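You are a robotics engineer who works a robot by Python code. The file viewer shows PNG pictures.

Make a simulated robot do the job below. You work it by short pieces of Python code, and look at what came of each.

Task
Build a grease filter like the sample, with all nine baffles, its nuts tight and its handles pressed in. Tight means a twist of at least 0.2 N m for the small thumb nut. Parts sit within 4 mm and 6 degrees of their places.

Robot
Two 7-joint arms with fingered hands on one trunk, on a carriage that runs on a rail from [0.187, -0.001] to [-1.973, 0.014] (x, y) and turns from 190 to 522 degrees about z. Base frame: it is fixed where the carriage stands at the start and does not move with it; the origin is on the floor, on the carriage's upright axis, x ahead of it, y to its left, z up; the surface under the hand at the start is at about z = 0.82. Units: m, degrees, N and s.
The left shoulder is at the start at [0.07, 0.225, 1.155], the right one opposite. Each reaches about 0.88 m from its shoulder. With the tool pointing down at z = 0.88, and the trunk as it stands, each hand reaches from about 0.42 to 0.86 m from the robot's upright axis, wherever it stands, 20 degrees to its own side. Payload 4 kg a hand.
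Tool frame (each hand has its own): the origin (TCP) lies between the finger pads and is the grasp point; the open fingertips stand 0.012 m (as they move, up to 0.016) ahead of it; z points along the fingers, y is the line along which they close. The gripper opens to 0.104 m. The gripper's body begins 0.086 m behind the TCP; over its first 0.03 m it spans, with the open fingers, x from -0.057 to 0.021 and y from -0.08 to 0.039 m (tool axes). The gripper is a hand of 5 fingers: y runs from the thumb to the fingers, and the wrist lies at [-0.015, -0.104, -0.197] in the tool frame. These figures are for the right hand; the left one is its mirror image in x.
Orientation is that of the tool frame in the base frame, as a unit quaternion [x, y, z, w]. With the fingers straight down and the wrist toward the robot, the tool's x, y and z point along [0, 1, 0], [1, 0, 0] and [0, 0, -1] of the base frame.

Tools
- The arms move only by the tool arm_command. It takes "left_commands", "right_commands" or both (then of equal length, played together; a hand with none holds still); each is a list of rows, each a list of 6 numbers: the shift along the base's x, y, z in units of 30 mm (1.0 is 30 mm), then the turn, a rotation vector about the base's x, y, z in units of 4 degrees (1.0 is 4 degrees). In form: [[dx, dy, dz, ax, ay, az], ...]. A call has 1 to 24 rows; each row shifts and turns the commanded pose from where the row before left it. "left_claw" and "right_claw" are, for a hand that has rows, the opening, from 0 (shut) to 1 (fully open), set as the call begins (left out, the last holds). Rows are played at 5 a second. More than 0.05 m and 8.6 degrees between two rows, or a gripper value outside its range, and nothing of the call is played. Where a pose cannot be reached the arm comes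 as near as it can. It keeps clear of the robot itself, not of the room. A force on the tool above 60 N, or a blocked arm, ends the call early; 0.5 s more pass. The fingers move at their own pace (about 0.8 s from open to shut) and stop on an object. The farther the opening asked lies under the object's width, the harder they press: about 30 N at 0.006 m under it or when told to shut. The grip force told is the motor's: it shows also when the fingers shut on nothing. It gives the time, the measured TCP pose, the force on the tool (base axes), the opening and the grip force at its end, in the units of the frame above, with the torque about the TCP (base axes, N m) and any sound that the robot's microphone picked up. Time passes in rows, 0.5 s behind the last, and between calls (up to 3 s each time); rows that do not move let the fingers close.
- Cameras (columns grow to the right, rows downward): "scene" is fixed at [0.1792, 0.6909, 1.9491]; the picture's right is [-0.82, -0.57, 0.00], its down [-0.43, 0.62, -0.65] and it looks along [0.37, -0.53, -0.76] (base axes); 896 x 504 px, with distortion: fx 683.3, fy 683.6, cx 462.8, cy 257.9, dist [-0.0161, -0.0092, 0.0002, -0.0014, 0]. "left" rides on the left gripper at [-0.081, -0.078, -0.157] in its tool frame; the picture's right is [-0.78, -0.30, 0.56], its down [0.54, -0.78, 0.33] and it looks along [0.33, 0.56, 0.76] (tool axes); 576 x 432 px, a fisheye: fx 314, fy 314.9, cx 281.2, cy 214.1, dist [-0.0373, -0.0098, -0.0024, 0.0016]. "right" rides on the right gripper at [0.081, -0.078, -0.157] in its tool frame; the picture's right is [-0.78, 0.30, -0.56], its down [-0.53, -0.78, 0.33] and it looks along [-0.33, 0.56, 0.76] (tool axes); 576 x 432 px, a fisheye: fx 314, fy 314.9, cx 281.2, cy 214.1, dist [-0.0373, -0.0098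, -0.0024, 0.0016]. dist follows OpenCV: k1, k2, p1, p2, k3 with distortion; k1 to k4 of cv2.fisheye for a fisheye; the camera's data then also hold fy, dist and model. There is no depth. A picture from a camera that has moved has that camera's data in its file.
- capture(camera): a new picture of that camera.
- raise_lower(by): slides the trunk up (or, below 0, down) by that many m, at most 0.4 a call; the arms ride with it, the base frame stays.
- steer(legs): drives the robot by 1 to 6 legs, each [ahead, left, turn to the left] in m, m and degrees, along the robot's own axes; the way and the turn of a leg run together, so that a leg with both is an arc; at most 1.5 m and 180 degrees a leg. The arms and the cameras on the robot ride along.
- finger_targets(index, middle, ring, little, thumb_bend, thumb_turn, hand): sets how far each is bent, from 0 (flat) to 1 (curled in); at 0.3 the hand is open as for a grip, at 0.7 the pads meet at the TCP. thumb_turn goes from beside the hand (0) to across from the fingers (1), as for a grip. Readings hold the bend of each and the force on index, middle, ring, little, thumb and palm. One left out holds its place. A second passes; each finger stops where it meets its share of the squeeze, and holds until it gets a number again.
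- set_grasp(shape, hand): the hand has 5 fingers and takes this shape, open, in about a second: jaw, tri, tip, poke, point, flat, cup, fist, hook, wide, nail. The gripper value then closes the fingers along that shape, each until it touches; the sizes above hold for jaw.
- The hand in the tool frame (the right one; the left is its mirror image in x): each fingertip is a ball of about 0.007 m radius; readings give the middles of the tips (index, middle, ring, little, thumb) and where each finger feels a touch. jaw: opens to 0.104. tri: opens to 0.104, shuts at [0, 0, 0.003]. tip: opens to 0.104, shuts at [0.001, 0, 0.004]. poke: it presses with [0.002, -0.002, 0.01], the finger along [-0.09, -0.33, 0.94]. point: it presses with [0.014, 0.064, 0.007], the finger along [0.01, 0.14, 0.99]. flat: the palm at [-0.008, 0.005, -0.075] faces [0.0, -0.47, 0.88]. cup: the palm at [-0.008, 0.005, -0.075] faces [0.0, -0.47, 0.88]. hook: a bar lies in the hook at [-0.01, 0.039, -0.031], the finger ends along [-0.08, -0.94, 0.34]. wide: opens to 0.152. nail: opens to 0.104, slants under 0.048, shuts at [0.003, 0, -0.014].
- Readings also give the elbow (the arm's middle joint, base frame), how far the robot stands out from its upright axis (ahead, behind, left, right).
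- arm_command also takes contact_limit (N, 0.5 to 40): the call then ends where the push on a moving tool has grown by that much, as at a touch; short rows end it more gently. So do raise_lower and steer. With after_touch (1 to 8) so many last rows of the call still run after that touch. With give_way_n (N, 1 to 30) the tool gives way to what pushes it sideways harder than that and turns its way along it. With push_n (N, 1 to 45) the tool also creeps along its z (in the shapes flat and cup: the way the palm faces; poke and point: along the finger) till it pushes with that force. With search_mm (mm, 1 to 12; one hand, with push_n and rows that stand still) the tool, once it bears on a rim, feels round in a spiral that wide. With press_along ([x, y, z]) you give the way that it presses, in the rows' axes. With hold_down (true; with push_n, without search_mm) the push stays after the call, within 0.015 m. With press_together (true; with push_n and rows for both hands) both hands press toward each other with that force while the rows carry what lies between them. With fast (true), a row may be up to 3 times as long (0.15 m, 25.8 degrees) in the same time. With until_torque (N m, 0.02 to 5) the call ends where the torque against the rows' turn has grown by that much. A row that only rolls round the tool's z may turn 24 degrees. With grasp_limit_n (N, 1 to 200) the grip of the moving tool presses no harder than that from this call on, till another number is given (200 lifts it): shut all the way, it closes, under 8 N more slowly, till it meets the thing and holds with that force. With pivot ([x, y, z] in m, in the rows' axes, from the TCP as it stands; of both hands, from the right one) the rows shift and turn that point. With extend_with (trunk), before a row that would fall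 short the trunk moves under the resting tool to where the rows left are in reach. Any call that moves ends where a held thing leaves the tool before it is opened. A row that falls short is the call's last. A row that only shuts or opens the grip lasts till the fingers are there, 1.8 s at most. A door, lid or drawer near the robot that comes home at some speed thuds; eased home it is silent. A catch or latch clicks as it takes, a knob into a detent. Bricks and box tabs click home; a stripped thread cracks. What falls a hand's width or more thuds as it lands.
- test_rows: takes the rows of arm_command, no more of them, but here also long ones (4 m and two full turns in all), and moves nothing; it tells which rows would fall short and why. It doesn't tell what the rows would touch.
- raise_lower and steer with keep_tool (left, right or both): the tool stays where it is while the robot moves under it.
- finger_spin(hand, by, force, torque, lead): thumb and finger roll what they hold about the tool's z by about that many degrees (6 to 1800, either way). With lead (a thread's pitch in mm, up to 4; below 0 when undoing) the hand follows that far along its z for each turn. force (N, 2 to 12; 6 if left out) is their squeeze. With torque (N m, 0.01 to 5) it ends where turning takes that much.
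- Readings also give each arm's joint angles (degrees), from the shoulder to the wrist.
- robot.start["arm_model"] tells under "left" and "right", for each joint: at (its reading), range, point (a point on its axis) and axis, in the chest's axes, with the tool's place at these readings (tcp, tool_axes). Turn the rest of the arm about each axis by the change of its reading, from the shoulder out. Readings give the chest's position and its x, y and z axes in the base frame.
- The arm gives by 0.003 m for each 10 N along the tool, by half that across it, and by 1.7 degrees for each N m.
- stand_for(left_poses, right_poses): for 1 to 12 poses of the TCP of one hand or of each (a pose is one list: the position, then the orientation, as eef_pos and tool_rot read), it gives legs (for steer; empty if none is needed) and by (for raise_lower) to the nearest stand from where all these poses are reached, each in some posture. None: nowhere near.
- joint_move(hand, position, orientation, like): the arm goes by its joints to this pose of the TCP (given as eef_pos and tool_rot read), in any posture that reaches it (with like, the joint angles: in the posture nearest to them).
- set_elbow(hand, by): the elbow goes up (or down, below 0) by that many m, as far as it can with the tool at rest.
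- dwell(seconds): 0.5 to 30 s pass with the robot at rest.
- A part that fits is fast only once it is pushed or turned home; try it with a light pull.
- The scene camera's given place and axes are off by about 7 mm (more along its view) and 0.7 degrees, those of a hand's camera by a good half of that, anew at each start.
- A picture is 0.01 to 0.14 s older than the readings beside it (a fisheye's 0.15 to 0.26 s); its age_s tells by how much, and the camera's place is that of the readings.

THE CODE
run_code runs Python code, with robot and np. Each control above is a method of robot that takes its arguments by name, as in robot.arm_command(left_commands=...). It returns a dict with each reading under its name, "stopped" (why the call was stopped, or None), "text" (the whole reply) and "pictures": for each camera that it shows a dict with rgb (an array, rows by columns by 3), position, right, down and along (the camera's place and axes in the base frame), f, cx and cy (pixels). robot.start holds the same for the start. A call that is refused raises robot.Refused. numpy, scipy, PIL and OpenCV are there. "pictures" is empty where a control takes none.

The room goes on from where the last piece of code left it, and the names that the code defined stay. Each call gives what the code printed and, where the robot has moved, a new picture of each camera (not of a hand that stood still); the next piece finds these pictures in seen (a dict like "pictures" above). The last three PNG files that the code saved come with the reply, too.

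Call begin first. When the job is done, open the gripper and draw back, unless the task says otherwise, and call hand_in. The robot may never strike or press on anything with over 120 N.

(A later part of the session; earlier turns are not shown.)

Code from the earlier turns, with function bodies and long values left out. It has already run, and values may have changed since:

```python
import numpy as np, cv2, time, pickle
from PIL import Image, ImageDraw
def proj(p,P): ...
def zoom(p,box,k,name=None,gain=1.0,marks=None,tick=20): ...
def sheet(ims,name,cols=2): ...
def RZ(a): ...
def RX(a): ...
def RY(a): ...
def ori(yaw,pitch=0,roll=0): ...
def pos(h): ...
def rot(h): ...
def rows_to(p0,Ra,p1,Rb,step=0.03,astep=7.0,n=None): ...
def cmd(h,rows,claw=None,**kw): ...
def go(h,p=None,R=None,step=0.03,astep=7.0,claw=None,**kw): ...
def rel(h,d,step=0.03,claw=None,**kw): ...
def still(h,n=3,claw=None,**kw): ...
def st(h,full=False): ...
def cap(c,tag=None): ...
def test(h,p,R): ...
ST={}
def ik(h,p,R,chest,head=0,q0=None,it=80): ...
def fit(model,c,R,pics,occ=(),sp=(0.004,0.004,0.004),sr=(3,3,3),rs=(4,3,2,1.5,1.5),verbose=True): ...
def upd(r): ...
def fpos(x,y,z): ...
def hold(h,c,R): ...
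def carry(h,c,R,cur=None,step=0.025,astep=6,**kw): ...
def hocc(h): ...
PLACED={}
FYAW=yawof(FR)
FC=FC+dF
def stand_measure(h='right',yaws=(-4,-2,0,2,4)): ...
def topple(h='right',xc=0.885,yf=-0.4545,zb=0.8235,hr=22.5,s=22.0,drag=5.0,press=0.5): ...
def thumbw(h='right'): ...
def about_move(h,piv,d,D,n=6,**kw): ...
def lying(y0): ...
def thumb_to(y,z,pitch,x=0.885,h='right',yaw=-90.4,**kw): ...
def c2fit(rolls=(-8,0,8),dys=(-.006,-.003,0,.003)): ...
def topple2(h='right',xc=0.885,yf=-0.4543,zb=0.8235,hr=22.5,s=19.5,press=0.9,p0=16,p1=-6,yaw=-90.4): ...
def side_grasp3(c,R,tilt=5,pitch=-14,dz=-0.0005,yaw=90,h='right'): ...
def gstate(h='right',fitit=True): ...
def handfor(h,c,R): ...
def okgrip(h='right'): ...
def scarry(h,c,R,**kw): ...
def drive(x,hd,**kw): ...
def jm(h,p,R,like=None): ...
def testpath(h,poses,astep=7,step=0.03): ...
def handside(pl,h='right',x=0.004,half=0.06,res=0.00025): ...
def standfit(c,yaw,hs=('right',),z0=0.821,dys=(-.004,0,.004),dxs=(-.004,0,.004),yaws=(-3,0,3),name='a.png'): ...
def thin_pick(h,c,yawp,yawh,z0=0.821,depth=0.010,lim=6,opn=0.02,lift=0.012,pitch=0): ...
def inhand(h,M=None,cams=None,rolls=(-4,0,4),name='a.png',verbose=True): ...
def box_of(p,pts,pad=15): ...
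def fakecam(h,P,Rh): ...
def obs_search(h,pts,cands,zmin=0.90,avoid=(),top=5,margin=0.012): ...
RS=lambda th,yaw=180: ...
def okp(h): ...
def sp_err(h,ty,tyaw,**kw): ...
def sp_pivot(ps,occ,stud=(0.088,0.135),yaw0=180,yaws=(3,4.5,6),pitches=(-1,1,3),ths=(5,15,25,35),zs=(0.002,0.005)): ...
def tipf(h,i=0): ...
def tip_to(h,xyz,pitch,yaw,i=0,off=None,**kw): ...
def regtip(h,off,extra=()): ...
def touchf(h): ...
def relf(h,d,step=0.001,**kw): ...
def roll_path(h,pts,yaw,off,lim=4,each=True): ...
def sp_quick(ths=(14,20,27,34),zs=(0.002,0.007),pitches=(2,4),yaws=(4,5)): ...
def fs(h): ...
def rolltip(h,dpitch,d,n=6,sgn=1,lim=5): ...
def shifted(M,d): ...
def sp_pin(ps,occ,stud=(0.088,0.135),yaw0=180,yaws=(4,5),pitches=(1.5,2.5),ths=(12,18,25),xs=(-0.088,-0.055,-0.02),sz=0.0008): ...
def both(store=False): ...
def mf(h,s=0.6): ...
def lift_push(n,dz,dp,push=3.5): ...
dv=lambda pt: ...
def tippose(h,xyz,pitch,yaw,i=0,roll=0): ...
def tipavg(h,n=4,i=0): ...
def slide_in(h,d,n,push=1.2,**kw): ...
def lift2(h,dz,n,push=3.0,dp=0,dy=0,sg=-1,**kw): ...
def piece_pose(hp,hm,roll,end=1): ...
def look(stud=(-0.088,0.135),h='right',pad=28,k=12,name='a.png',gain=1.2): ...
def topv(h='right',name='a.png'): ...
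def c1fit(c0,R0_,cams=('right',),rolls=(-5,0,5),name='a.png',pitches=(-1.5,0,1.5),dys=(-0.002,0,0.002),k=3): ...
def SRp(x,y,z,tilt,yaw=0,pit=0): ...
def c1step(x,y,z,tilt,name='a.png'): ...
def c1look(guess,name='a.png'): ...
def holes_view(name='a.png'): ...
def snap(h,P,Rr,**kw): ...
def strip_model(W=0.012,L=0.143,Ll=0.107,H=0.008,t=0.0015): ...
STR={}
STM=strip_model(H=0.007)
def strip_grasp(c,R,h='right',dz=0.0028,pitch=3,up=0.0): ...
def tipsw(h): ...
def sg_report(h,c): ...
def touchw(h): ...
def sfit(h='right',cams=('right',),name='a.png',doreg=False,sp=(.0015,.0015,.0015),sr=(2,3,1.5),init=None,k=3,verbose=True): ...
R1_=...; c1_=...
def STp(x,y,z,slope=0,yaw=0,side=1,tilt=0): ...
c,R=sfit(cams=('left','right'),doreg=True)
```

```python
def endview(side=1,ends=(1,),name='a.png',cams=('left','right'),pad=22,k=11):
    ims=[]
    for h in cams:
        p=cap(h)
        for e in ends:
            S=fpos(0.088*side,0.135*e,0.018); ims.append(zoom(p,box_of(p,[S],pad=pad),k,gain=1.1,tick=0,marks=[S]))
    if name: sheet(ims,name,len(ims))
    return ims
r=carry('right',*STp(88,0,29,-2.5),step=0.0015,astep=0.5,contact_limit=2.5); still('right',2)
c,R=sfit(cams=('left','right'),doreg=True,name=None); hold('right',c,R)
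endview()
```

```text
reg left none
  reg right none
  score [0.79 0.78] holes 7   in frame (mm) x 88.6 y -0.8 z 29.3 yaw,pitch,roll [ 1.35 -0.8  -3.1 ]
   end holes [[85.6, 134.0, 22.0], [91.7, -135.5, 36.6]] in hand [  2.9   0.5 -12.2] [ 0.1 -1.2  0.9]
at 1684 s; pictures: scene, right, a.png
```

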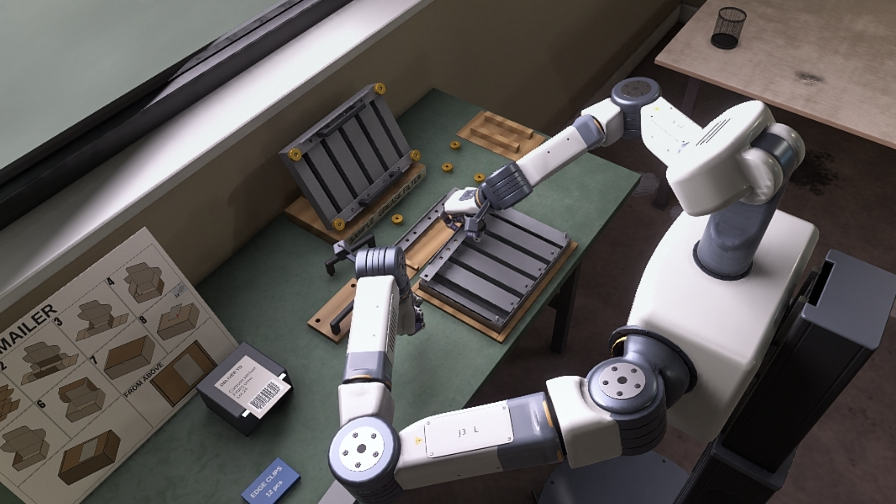

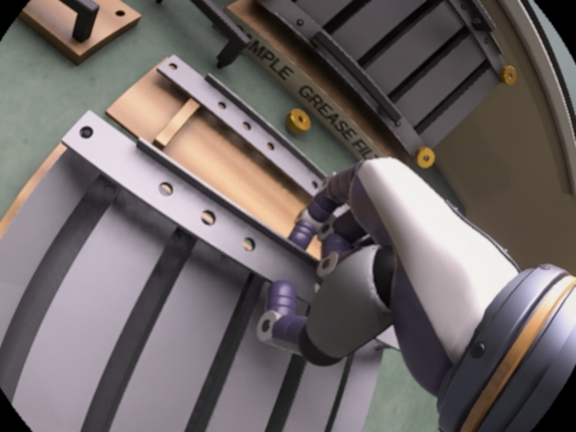

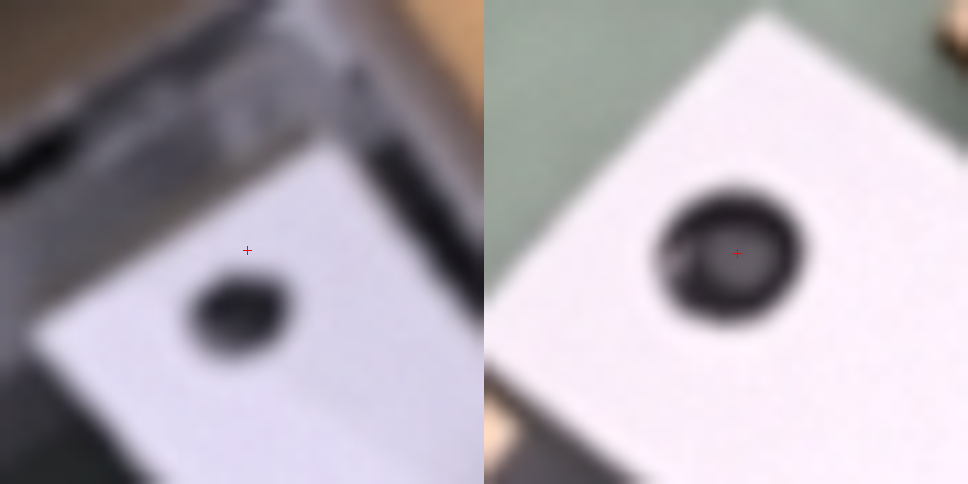

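```python
def endholes(c,R): return [RZ(FYAW).T@(c+R@np.array([0,0.135*s,0])-FC)*1e3 for s in (1,-1)]
def servo_end(side,e,zt,it=3,tol=0.7,cams=('left','right')):
    for i in range(it):
        c,R=sfit(cams=cams,name=None); hold('right',c,R)
        H=endholes(c,R); H=H[0] if (H[0][1]>0)==(e>0) else H[1]
        d=np.array([88*side,135*e,zt])-H
        if np.hypot(d[0],d[1])<tol and abs(d[2])<1.2: return True,d
        r=relf('right',d,step=0.0015,contact_limit=2.5)
    return False,d
ok,d=servo_end(1,1,21.5,it=4); print(ok,d)
if ok:
    r=relf('right',[d[0],d[1],-6],step=0.0015,contact_limit=2.0); print(mf('right',0.5))
    c,R=sfit(cams=('left','right'),name=None); hold('right',c,R)
endview()
```

```text
score [0.79 0.79] holes 7   in frame (mm) x 88.9 y -0.8 z 29.3 yaw,pitch,roll [ 1.49 -1.19 -3.04]
   end holes [[85.5, 134.0, 22.1], [92.2, -135.5, 36.4]] in hand [  2.9   0.7 -12.2] [ 0.3 -1.6  0.9]
  score [0.81 0.81] holes 7   in frame (mm) x 89.5 y 0.4 z 29.9 yaw,pitch,roll [ 1.51 -0.07 -2.96]
   end holes [[86.0, 135.2, 22.9], [93.1, -134.4, 36.8]] in hand [  1.6  -1.6 -14. ] [ 0.4 -0.5  1. ]
  score [0.67 0.64] holes 8   in frame (mm) x 91.9 y 0.9 z 28.8 yaw,pitch,roll [ 1.59 -2.31 -3.22]
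   end holes [[88.4, 135.7, 21.2], [95.3, -133.8, 36.4]] in hand [  2.4  -2.  -12.6] [ 0.3 -2.8  0.8]
  score [0.49 0.6 ] holes 8   in frame (mm) x 92.2 y -0.3 z 26.6 yaw,pitch,roll [ 1.59 -2.37 -3.37]
   end holes [[88.8, 134.4, 18.7], [95.6, -135.0, 34.6]] in hand [ 1.4 -0.7 -9.8] [ 0.3 -2.8  0.6]
False [-0.75476503  0.5520247   2.81739372]
at 1687 s; pictures: scene, right, a.png
```

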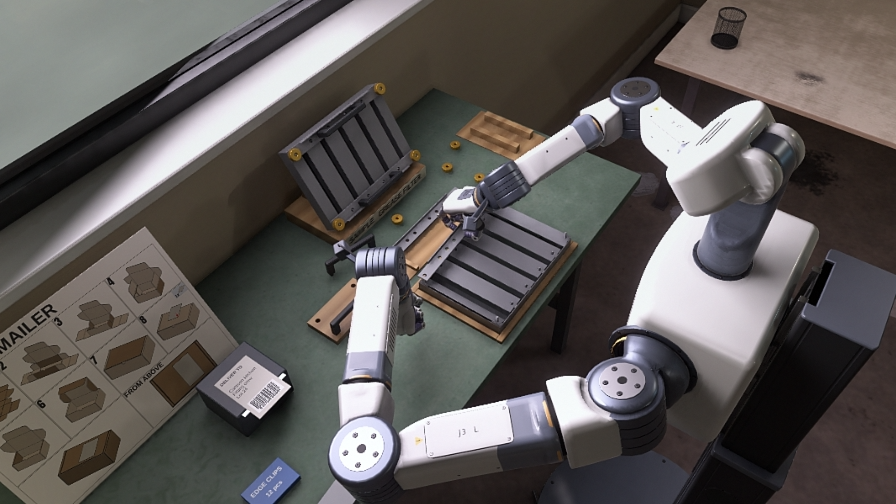

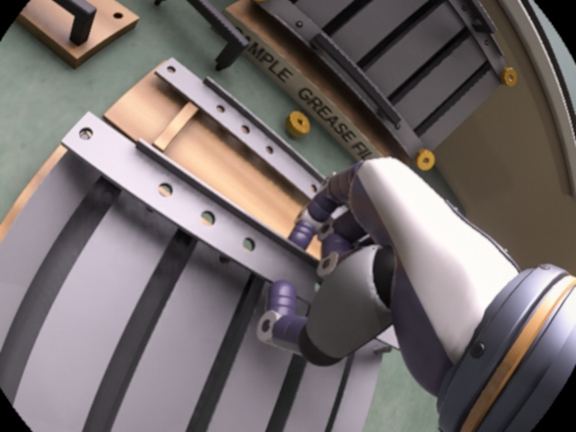

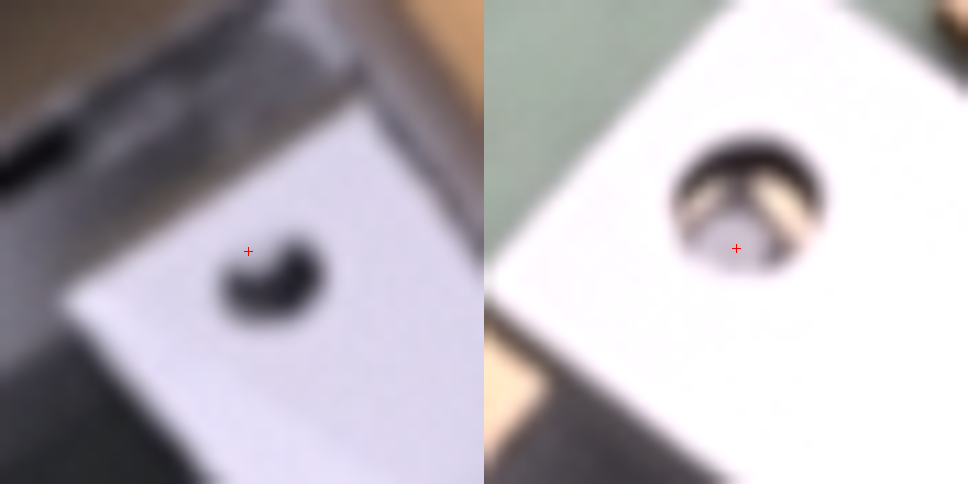

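```python
r=relf('right',[-0.4,0,-7],step=0.0012,contact_limit=2.0); print(mf('right',0.5))
c,R=sfit(cams=('left','right'),name=None,init=STp(91.5,0,22,-3.2,yaw=1.5)); hold('right',c,R)
endview()
```

```text
[ 0.25  0.19 -0.71]
  score [0.61 0.65] holes 6   in frame (mm) x 90.6 y 0.8 z 23.1 yaw,pitch,roll [ 1.85 -1.72 -2.92]
   end holes [[86.5, 135.5, 16.2], [94.7, -134.0, 30.0]] in hand [  2.3   0.4 -12.5] [ 0.6 -2.1  1. ]
at 1689 s; pictures: scene, right, a.png
```

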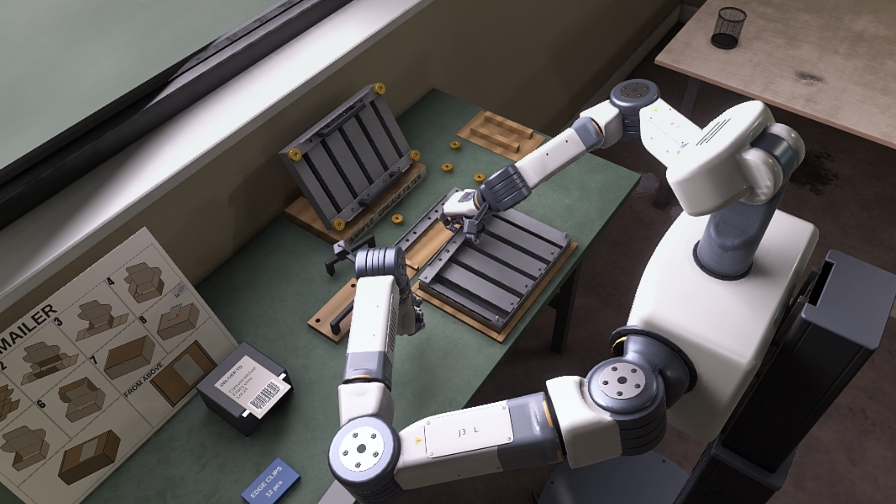

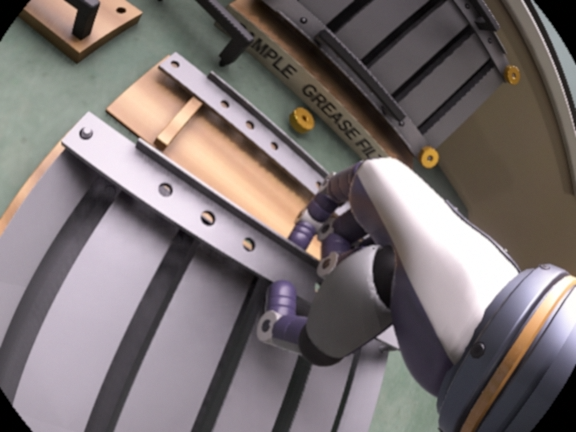

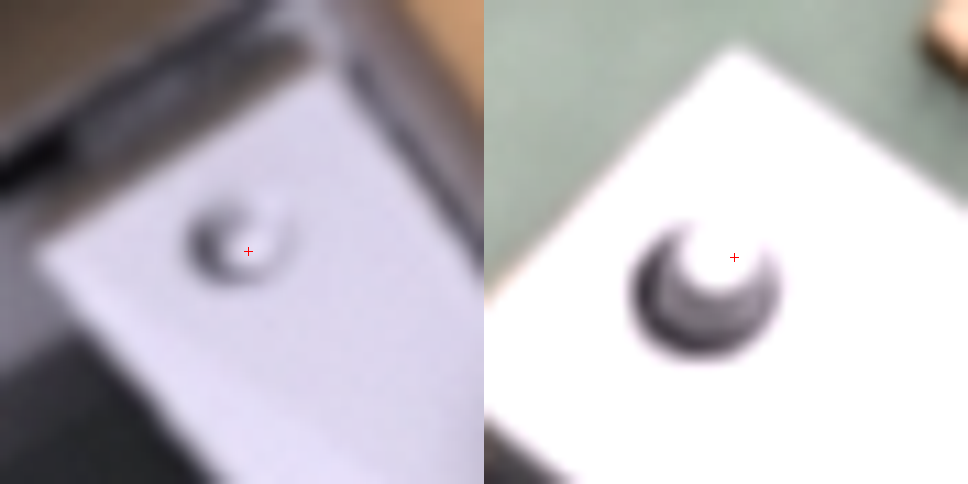

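```python
r=carry('right',*STp(87.6,0.3,17.5,-2.7,yaw=0.1),step=0.001,astep=0.3,contact_limit=2.5); print(mf('right',0.6))
c,R=sfit(cams=('left','right'),name=None,init=STp(87.6,0.3,17.5,-2.7,yaw=0.1)); hold('right',c,R)
def farview(c,R,side=1,e=-1,name='a.png',h='right'):
    p=cap(h); S=fpos(0.088*side,0.135*e,0.018); box=box_of(p,[S],pad=35)
    im=zoom(p,box,9,gain=1.4,tick=0); D=ImageDraw.Draw(im)
    def dot(P,col):
        for u,v in proj(p,np.atleast_2d(P)): D.ellipse([(u-int(box[0])+.5)*9-1.5,(v-int(box[1])+.5)*9-1.5,(u-int(box[0])+.5)*9+1.5,(v-int(box[1])+.5)*9+1.5],fill=col)
    dot(STM['E'][:,:3]@R.T+c,(255,0,0)); dot(np.array([fpos(0.088*side,0.135*e,z) for z in np.linspace(0,0.018,7)]),(0,255,0))
    if name: im.save(name)
    return im
sheet(endview(name=None,cams=('right',))+[farview(c,R,name=None)],'a.png',2)
```

```text
[ 0.07  0.17 -0.53]
  score [0.73 0.75] holes 7   in frame (mm) x 87.1 y 1.2 z 17.9 yaw,pitch,roll [-0.96 -0.07 -2.29]
   end holes [[89.4, 136.1, 12.5], [84.8, -133.7, 23.3]] in hand [  3.8  -0.5 -12.3] [-0.5 -2.1  1.5]
at 1691 s; pictures: scene, right, a.png
```

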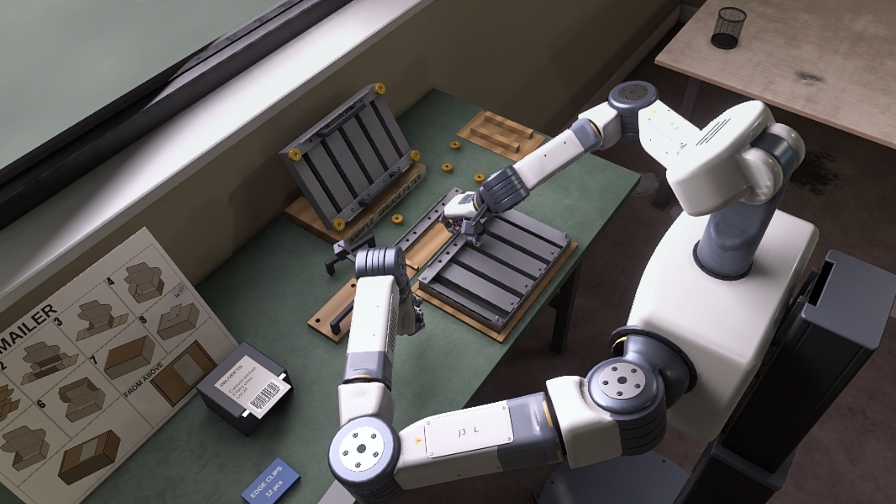

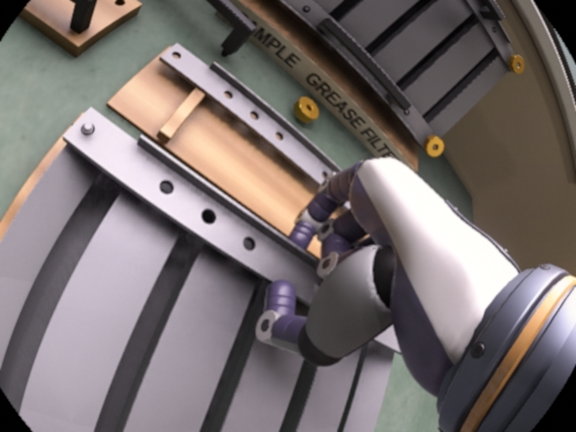

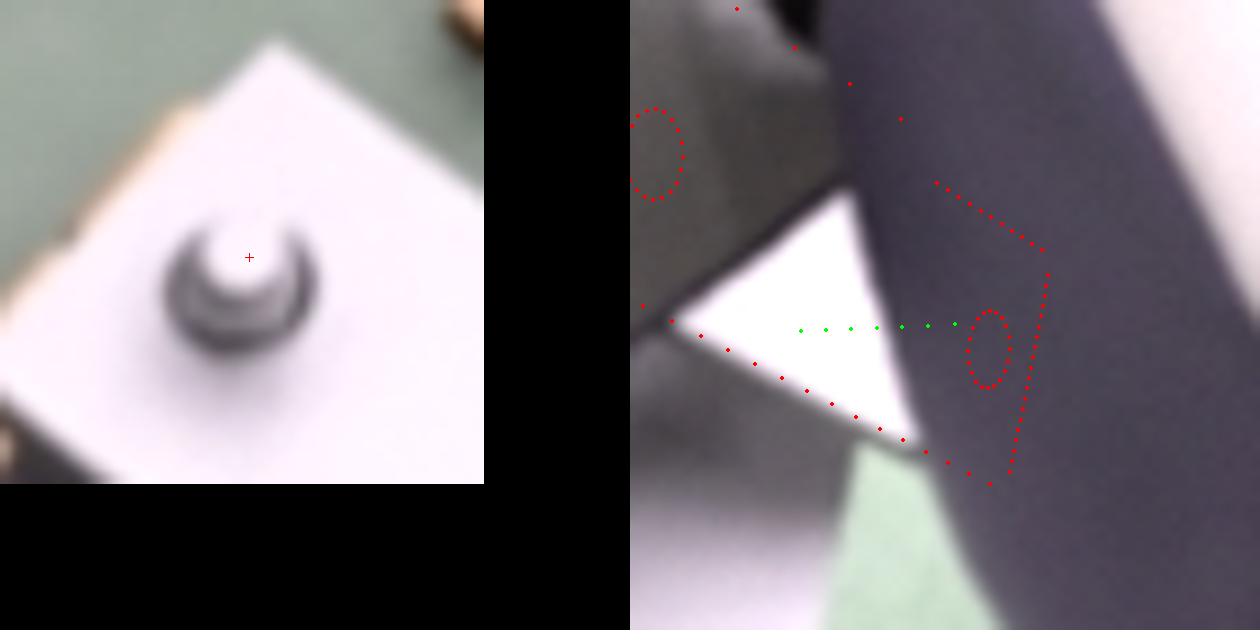

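```python
r=relf('right',[1.3,-1.0,-0.5],step=0.0006); print(mf('right',0.6))
c,R=sfit(cams=('left','right'),name=None); hold('right',c,R)
farview(c,R)
```

```text
[-0.3   0.21 -0.5 ]
  score [0.57 0.59] holes 7   in frame (mm) x 87.7 y -0.8 z 16.1 yaw,pitch,roll [-0.37 -0.52 -2.08]
   end holes [[88.6, 134.1, 11.2], [86.8, -135.7, 21.0]] in hand [  1.4  -1.7 -11. ] [ 0.1 -2.6  1.7]
at 1693 s; pictures: scene, a.png
```

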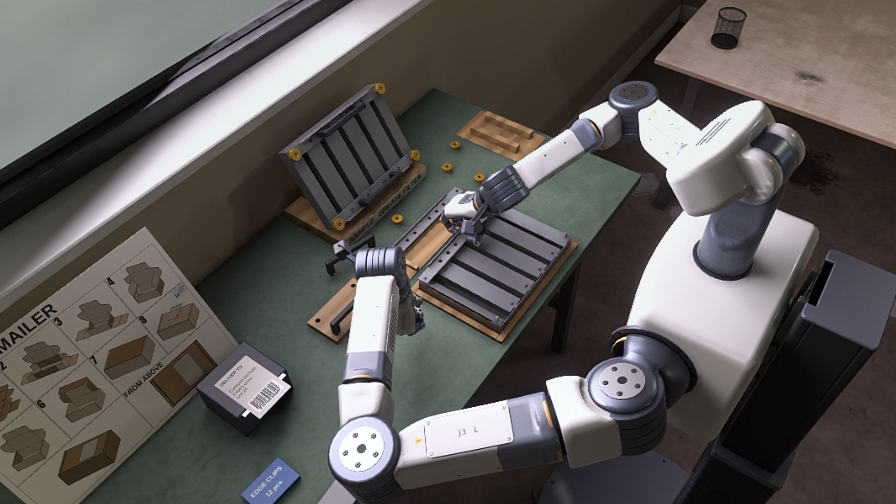

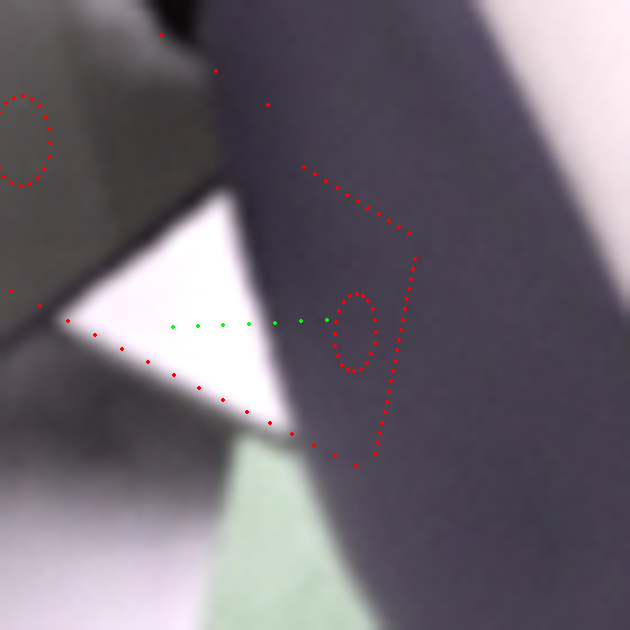

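```python
Hp=c+R@np.array([0,0.135,0]); D=RZ(FYAW)@RX(2.0)@RZ(FYAW).T
rows=rows_to(pos('right'),rot('right'),Hp+D@(pos('right')-Hp)+[0.0004,0.0002,0],D@rot('right'),n=8)
r=cmd('right',rows,contact_limit=2.5); print(mf('right',0.6))
c,R=sfit(cams=('left','right'),name='b.png',init=STp(88,0,11.5,-0.3)); hold('right',c,R)
farview(c,R)
```

```text
[-0.32 -0.04 -0.45]
  score [0.61 0.61] holes 8   in frame (mm) x 88.6 y -0.2 z 10.4 yaw,pitch,roll [ 0.11 -0.24  0.16]
   end holes [[88.4, 134.8, 10.8], [88.9, -135.2, 10.0]] in hand [ 2.5 -1.  -9.6] [ 0.3 -2.5  1.9]
at 1695 s; pictures: scene, right, b.png, a.png
```

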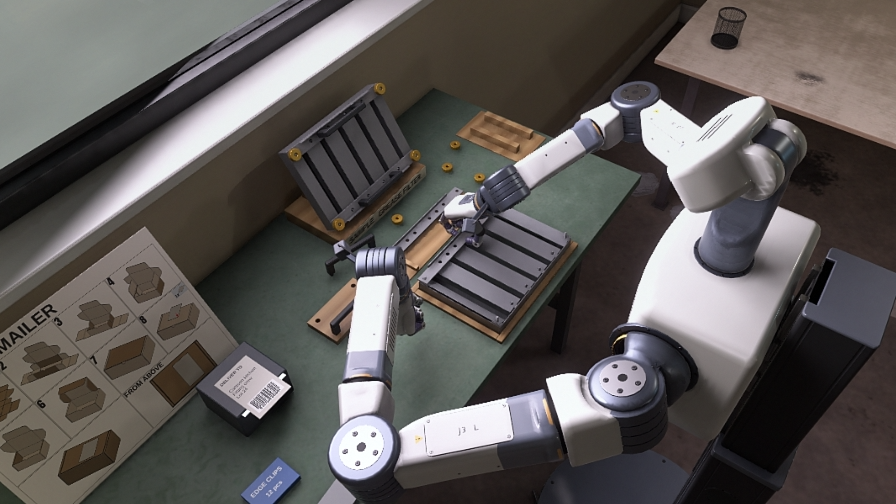

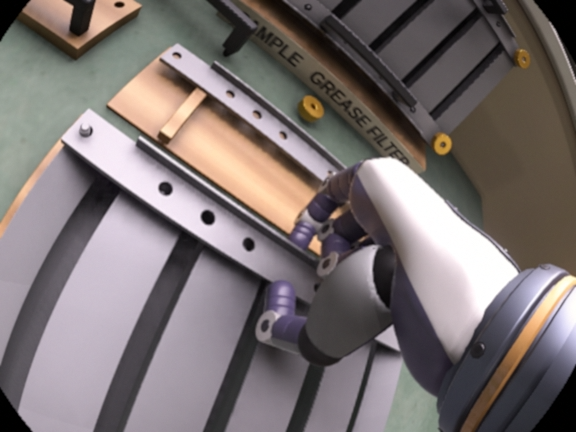

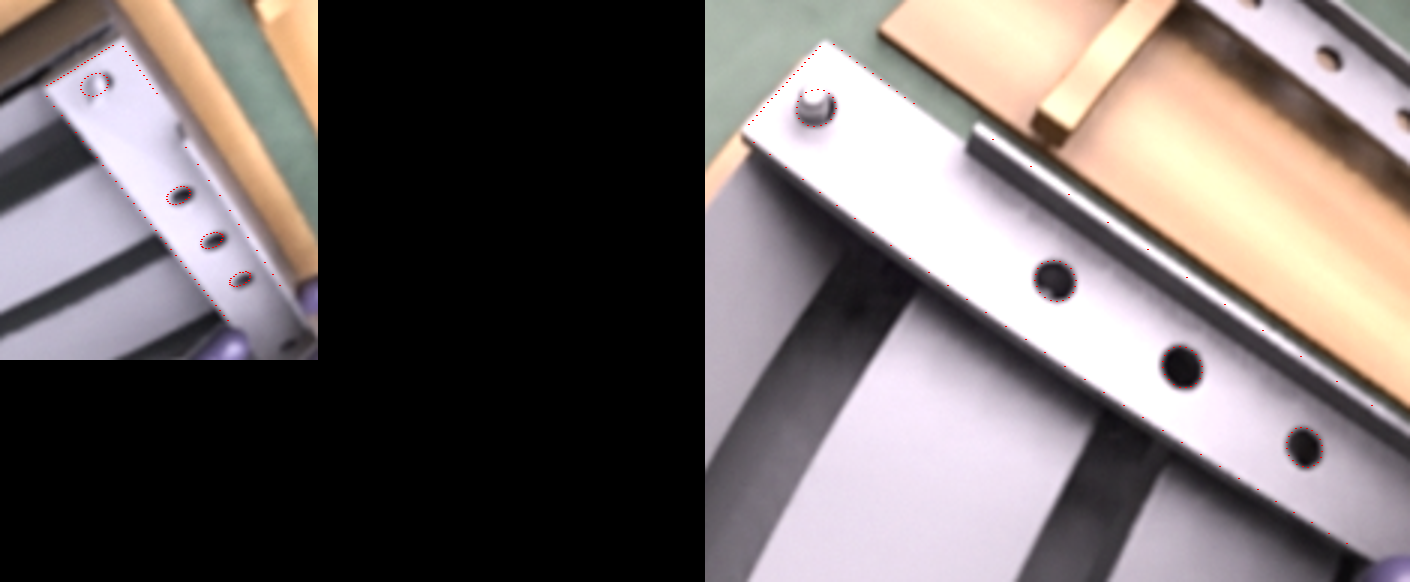

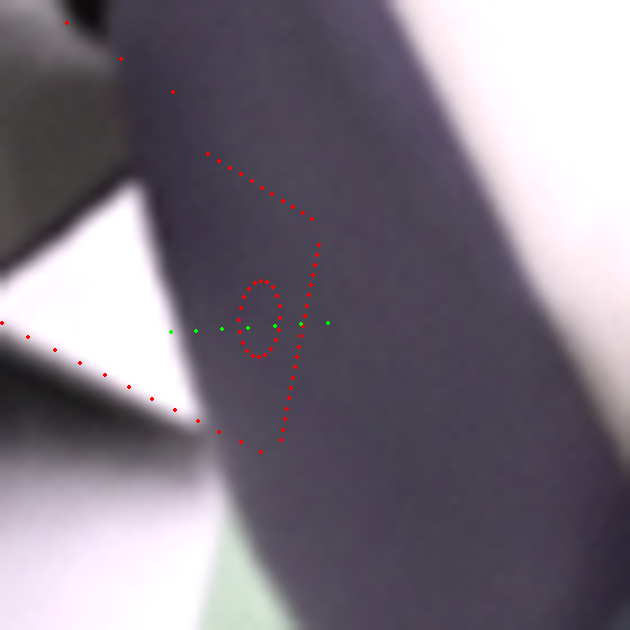

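```python
for i in range(6):
    r=relf('right',[0,0,-1.0],step=0.0005); f=mf('right',0.5); print(np.round(f,1),ST['right_finger forces'],touchf('right'))
    if f[2]>0.6: break
c,R=sfit(cams=('left','right'),name=None); hold('right',c,R)
still('right',6,claw=0.03/0.104); fs('right')
if max(ST['right_finger forces'])<1.5:
    relf('right',[0,0,8],step=0.002); relf('right',[0,0,25],step=0.008); fs('right')
c,R=sfit(cams=('left','right'),init=STp(88,0,5,0))
```

```text
[-0.   0.  -0.9] [6.3, 0.0, 0.0, 0.0, 11.8, 0.0] [(0, [100.9, -2.3, 11.2]), (4, [76.4, 0.6, 11.5])]
[-0.8 -0.5 -0.5] [5.7, 0.0, 0.0, 0.0, 10.7, 0.0] [(0, [100.4, -0.8, 12.1]), (4, [76.4, 1.1, 12.0])]
[-1.1  0.6  0.4] [5.8, 0.0, 0.0, 0.0, 11.3, 0.0] [(0, [100.0, -0.7, 10.6]), (4, [76.2, 1.9, 9.4])]
[-2.6 -0.5  0.4] [5.8, 0.1, 0.0, 0.0, 12.2, 0.0] [(0, [100.7, -1.3, 10.0]), (4, [76.9, 0.6, 8.3])]
[ 0.2 -0.2  0. ] [7.1, 0.0, 0.0, 0.0, 12.5, 0.0] [(0, [101.3, -2.4, 6.5]), (4, [77.0, 1.2, 6.2])]
[ 0.3 -0.2 -0.1] [7.3, 0.1, 0.0, 0.0, 12.6, 0.1] [(0, [100.0, -1.9, 5.2]), (4, [75.6, 1.0, 5.3])]
  score [0.64 0.63] holes 7   in frame (mm) x 88.6 y -1.3 z 6.2 yaw,pitch,roll [-0.35  1.01 -0.51]
   end holes [[89.4, 133.7, 5.0], [87.8, -136.3, 7.4]] in hand [  1.8   0.  -11.5] [-0.1 -1.2  1.2]
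  tip [111.6  -1.1   6.5] thumb [66.2 -1.2 11.1] F [0.0, 0.0, 0.0] ff [0.0, 0.0, 0.1] [] 
  tip [111.6  -0.7  38.2] thumb [66.3 -0.8 42.7] F [0.3, 0.2, -0.3] ff [0.0, 0.0, 0.0] [] 
  score [0.37 0.81] holes 5   in frame (mm) x 89.1 y 0.6 z 9.8 yaw,pitch,roll [-0.14 -1.08 -0.2 ]
   end holes [[89.5, 135.6, 9.3], [88.8, -134.4, 10.2]] in hand [ 4.2  1.5 16.5] [ 0.2 -3.3  1.5]
at 1706 s; pictures: scene, right, a.png
```

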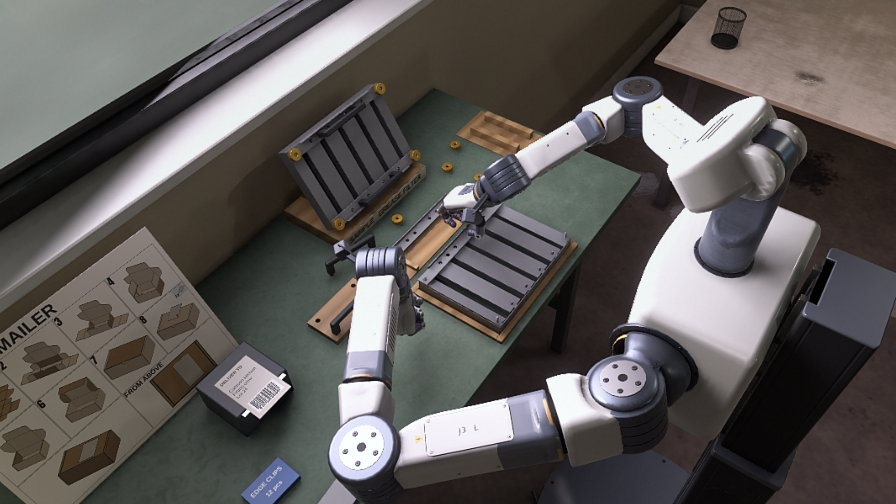

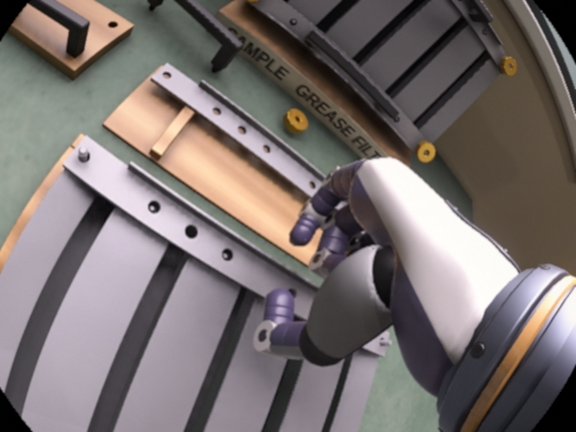

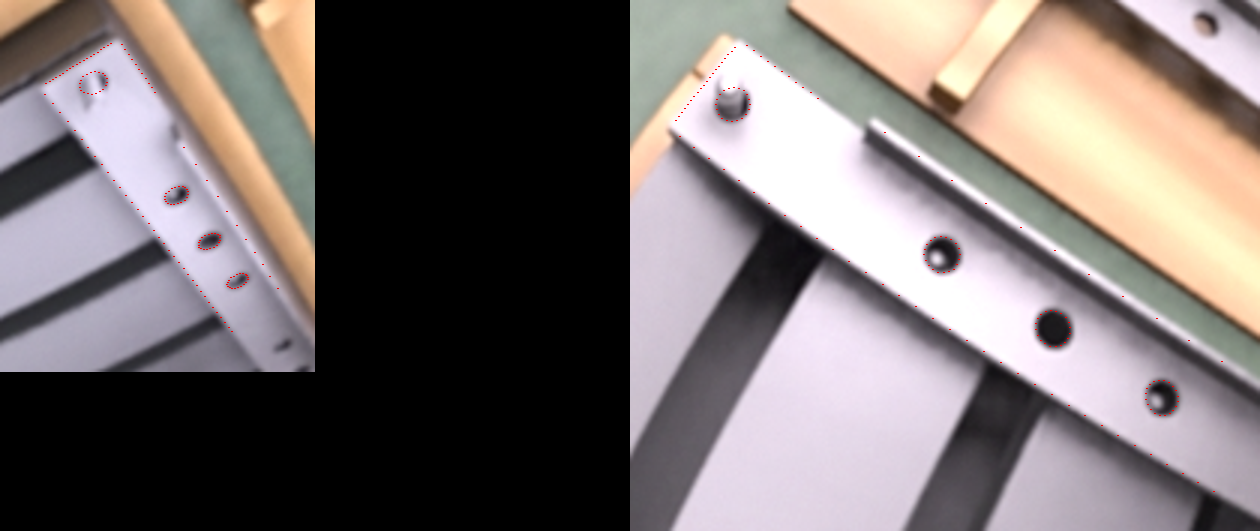

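```python
PLACED['ST1']=(STM,c,R)
c,R=STR['f']
still('right',4,claw=0.028/0.104)
go('right',pos('right')+[0,0,0.01],ori(0,3))
go('right',*strip_grasp(c,R,up=0.05),step=0.02)
go('right',*strip_grasp(c,R,up=0.018),step=0.01); still('right',2)
pr=cap('right'); occ=[hocc('left'),hocc('right')]
c,R=fit(STM,c,R,[pr],occ=occ,sp=(.002,.002,.0005),sr=(.3,.3,1),rs=(3,2,1.5,1.5)); STR['f']=(c,R); sg_report('right',c)
chest=np.array(ST['chest position']); q=np.array(ST['right_joint angles'])
for P,y in [([0.75,-0.12,0.92],0),([0.68,-0.12,0.92],45),([0.66,-0.12,0.92],90),([0.62,-0.12,0.92],135),([0.567,-0.116,0.90],180),([0.567,-0.116,0.845],180)]:
    q,err,mar,el=ik('right',P,ori(y,2),chest,0,q); print(P,y,np.round(q),round(err,4),round(mar,1),np.round(el,2))
print(test('left',[0.58,0.11,0.91],ori(88,-52))[:80])
```

```text
fit c [ 0.8523 -0.1169  0.8377] ypr [-0.34 -0.07  0.2 ] n 156 inl 0.67 sd [0.32 0.18 0.41] [0.24 0.29 0.2 ]
  idx [19.9 -1.  20.5] thumb [-23.2  -1.1  18.9] F [-0.3, 0.1, -0.1] ff [0.0, 0.1, 0.0, 0.1, 0.0, 0.0] w 0.0278 []
[0.75, -0.12, 0.92] 0 [ 83.  41. -89. 112.  46. -78.  76.] 0.0 31.6 [ 0.52 -0.43  1.12]
[0.68, -0.12, 0.92] 45 [ 76.  54. -82. 120.  66. -55.  25.] 0.0 23.8 [ 0.46 -0.49  1.11]
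[0.66, -0.12, 0.92] 90 [ 70.  50. -72. 107. 103. -65. -41.] 0.0 37.3 [ 0.47 -0.48  1.08]
[0.62, -0.12, 0.92] 135 [ 77.  42. -79.  98. 119. -86. -80.] 0.0 28.7 [ 0.51 -0.44  1.1 ]
[0.567, -0.116, 0.9] 180 [  89.   32.  -99.  101.  124.  -95. -112.] 0.0 20.0 [ 0.55 -0.39  1.15]
[0.567, -0.116, 0.845] 180 [  82.   31. -100.   99.  117.  -93. -114.] 0.0 22.3 [ 0.55 -0.39  1.11]
every row is in reach
left fingertips at the last pose, as now bent (base frame)
at 1712 s; pictures: scene, right
```

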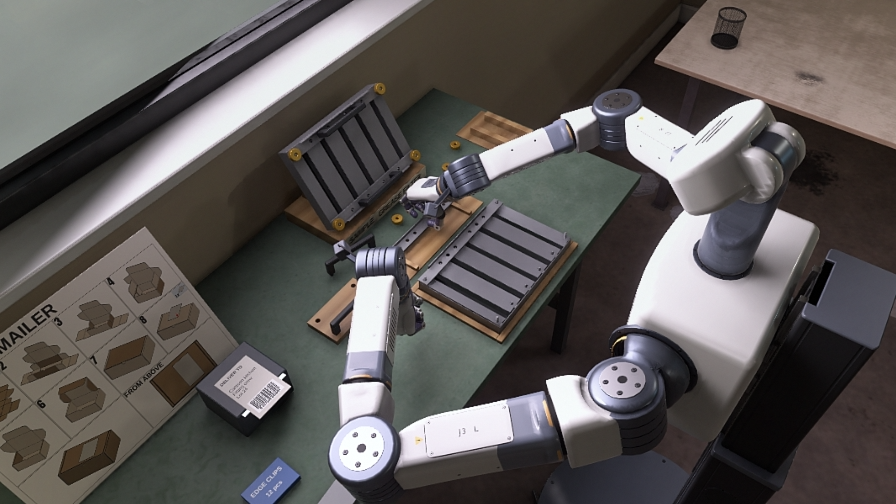

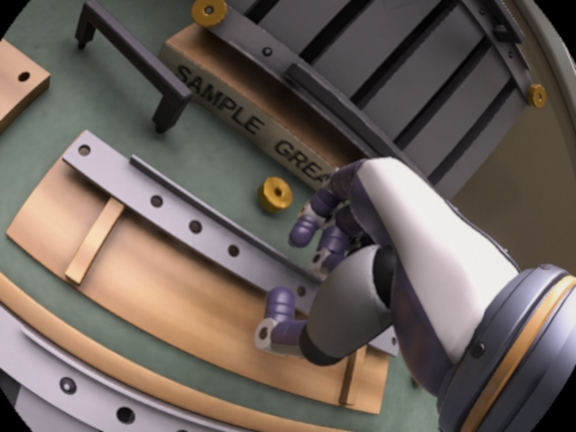

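```python
go('left',[0.58,0.13,0.92],ori(88,-52),step=0.02)
cg=c+[0,-0.0007,0]
r=go('right',*strip_grasp(cg,R,dz=0.0023,up=0.008),step=0.002,contact_limit=1.5); sg_report('right',c)
r=go('right',*strip_grasp(cg,R,dz=0.0023),step=0.001,contact_limit=1.5); sg_report('right',c)
T=np.mean([ (still('right',1),tipsw('right'))[1] for i in range(3)],0); print(np.round((T[[0,4]]-c)*1e3,1))
pr=cap('right'); c3,R3=fit(STM,c,R,[pr],occ=[hocc('right')],sp=(.002,.002,.002),sr=(.3,.3,1),rs=(3,2,1.5,1.5)); sg_report('right',c3)
zoom(pr,(200,170,380,370),4,name='a.png',gain=1.3)
```

```text
idx [21.5  0.2 11.1] thumb [-21.6   0.2   9.8] F [0.9, 0.1, 0.5] ff [0.0, 0.1, 0.0, 0.0, 0.1, 0.0] w 0.0278 []
  idx [18.6  0.6  3.4] thumb [-24.5   0.2   2.1] F [0.5, 0.2, -0.1] ff [0.0, 0.0, 0.0, 0.0, 0.1, 0.1] w 0.0278 []
[[ 18.6   0.5   3.4]
 [-24.5   0.1   2. ]]
  fit c [ 0.8518 -0.1161  0.8374] ypr [-0.37 -0.06  0.23] n 154 inl 0.76 sd [0.41 0.17 0.6 ] [0.27 0.29 0.22]
  idx [19.2 -0.3  3.7] thumb [-23.9  -0.7   2.3] F [0.1, 0.3, 0.0] ff [0.1, 0.0, 0.0, 0.1, 0.0, 0.0] w 0.0278 []
at 1718 s; pictures: scene, right, left, a.png
```

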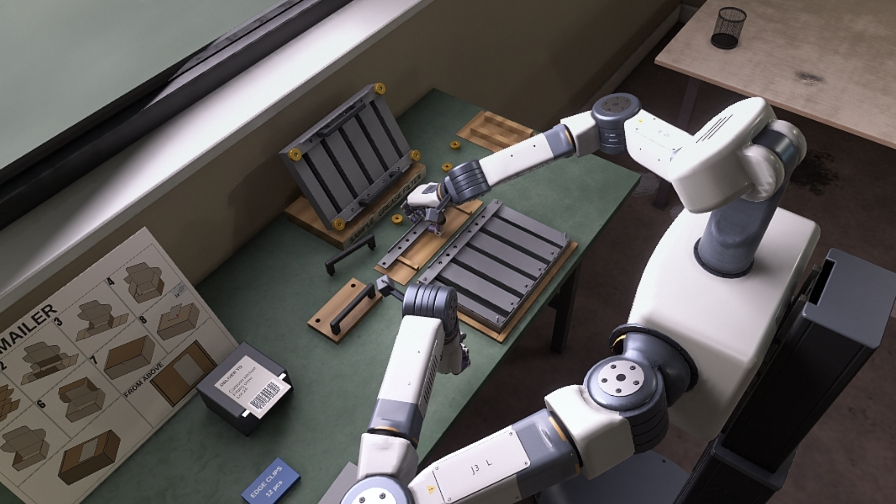

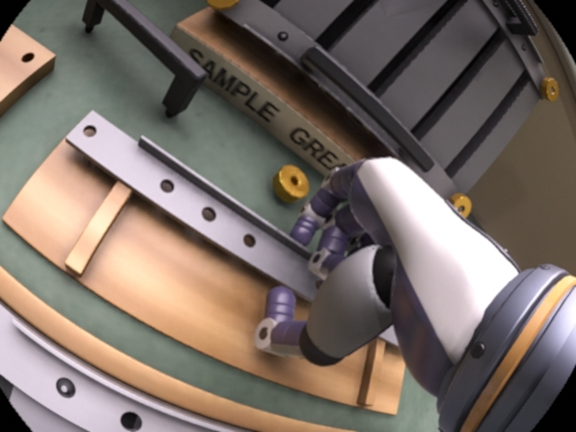

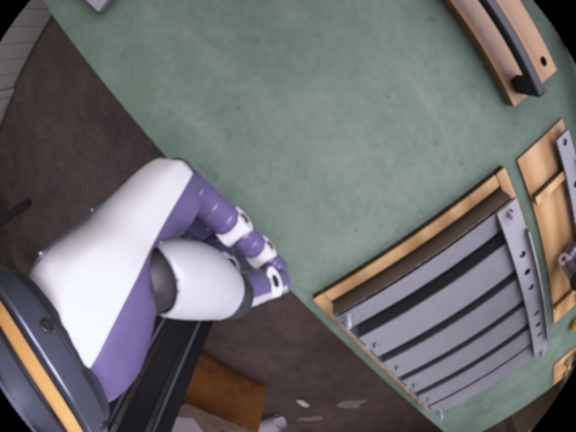

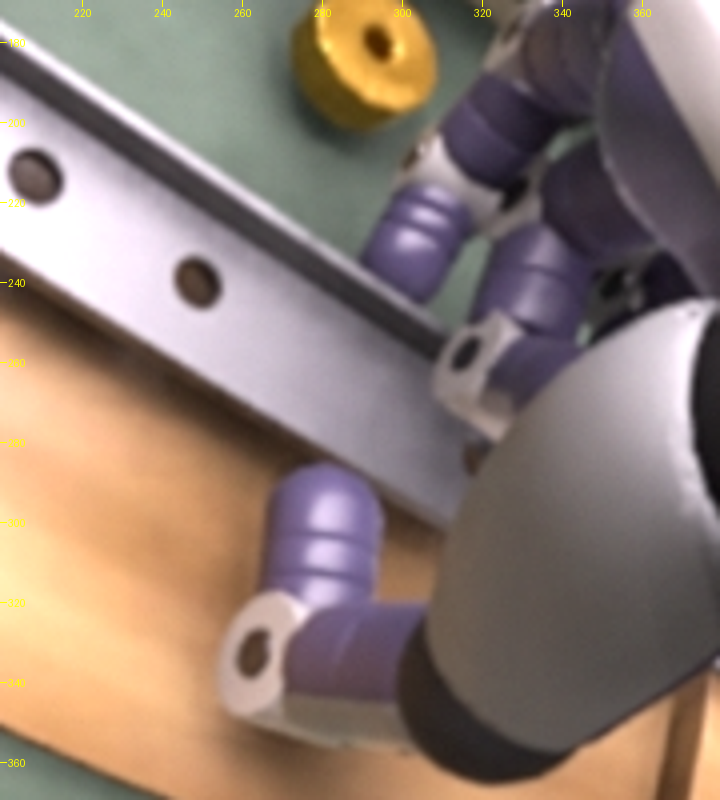

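```python
rel('right',[0.0015,-0.0004,0],step=0.001)
still('right',10,claw=0.0,grasp_limit_n=7); sg_report('right',c3)
hold('right',c3,R3)
r=rel('right',[0,0,0.012],step=0.0012); print(mf('right'))
c,R=sfit(name=None); hold('right',c,R); sg_report('right',c)
upd(robot.dwell(seconds=2)); c,R=sfit(); hold('right',c,R)
```

```text
idx [17.9  0.5  3.7] thumb [-16.8  -0.3   2.8] F [-1.0, -0.3, 0.3] ff [6.8, 0.0, 0.0, 0.0, 7.3, 0.1] w 0.0192 [(0, [13.3, -1.7, 1.7]), (4, [-10.9, -3.0, -2.8])]
[-0.17 -0.18 -0.44]
  score [0.48 0.74] holes 4   in frame (mm) x 197.2 y 1.5 z -2.8 yaw,pitch,roll [ 0.46 -2.81 -1.9 ]
   end holes [[196.4, 136.4, -7.3], [198.1, -133.5, 1.7]] in hand [  2.2  -0.9 -10. ] [ 0.2  0.2 -2. ]
  idx [17.5  0.8  4.6] thumb [-17.3   0.    3.7] F [0.2, -0.2, -0.6] ff [6.4, 0.0, 0.1, 0.0, 6.5, 0.0] w 0.0188 [(0, [11.4, -1.4, 1.4]), (4, [-11.2, -3.3, -2.5])]
  score [0.78 0.75] holes 4   in frame (mm) x 197.6 y 1.7 z -3.2 yaw,pitch,roll [-0.38 -3.16 -1.39]
   end holes [[198.7, 136.7, -6.4], [196.5, -133.2, 0.1]] in hand [ 2.5 -0.5 -9.7] [-0.6 -0.2 -1.5]
at 1727 s; pictures: scene, right, a.png
```

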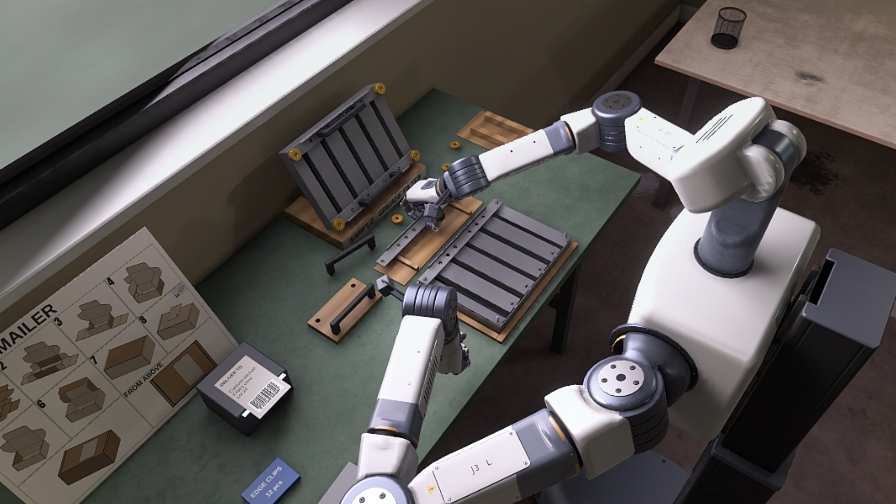

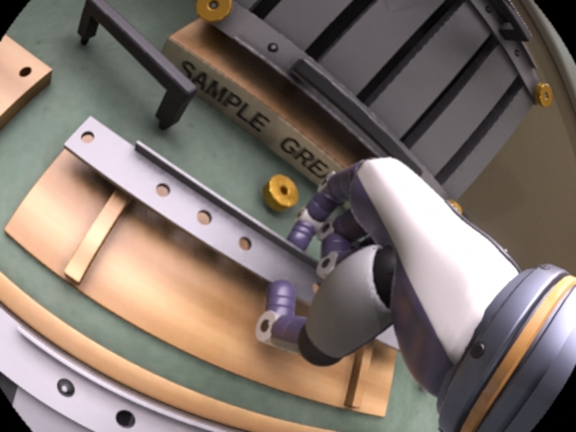

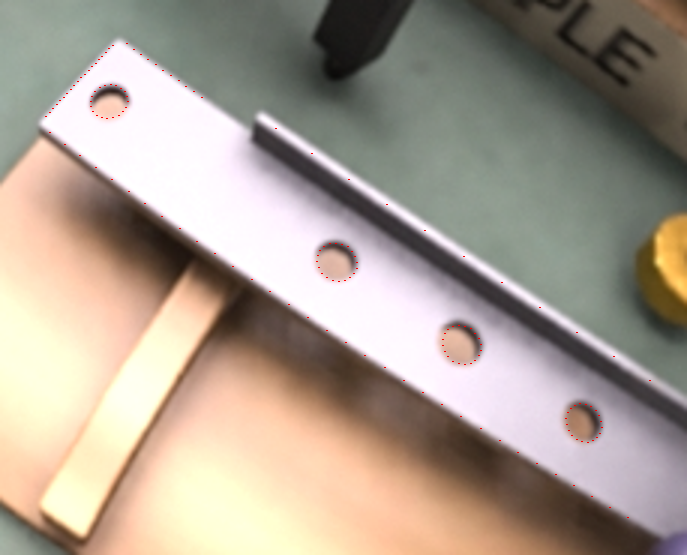

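```python
r=carry('right',c3+[0,0,0.0005],R3,step=0.001,astep=0.4,contact_limit=2); print(mf('right',0.5))
still('right',6,claw=0.028/0.104)
pr=cap('right'); c3,R3=fit(STM,c3,R3,[pr],occ=[hocc('right')],sp=(.003,.002,.0007),sr=(.3,.3,1.5),rs=(5,3,2,1.5,1.5)); sg_report('right',c3)
r=go('right',*strip_grasp(c3+[0,0.0002,0],R3,dz=0.0008),step=0.001,astep=0.5,contact_limit=1.5); still('right',2)
pr=cap('right'); c4,R4=fit(STM,c3,R3,[pr],occ=[hocc('right')],sp=(.002,.002,.002),sr=(.3,.3,1),rs=(3,2,1.5,1.5)); sg_report('right',c4)
```

```text
[-0.54  0.12 -0.55]
  fit c [ 0.8507 -0.1175  0.8376] ypr [-0.85 -0.06  0.32] n 155 inl 0.76 sd [0.33 0.17 0.48] [0.24 0.29 0.19]
  idx [23.4  1.9  5.7] thumb [-20.1   0.3   6.9] F [1.0, 0.7, 1.4] ff [0.0, 0.1, 0.0, 0.0, 0.1, 0.0] w 0.0271 []
  fit c [ 0.8518 -0.1153  0.8373] ypr [-0.9  -0.05  0.33] n 155 inl 0.77 sd [0.4  0.17 0.6 ] [0.27 0.29 0.21]
  idx [20.5 -0.8  1.1] thumb [-23.1  -1.8   0.4] F [0.7, 0.1, -0.2] ff [0.1, 0.0, 0.0, 0.1, 0.0, 0.1] w 0.0271 []
at 1734 s; pictures: scene, right
```

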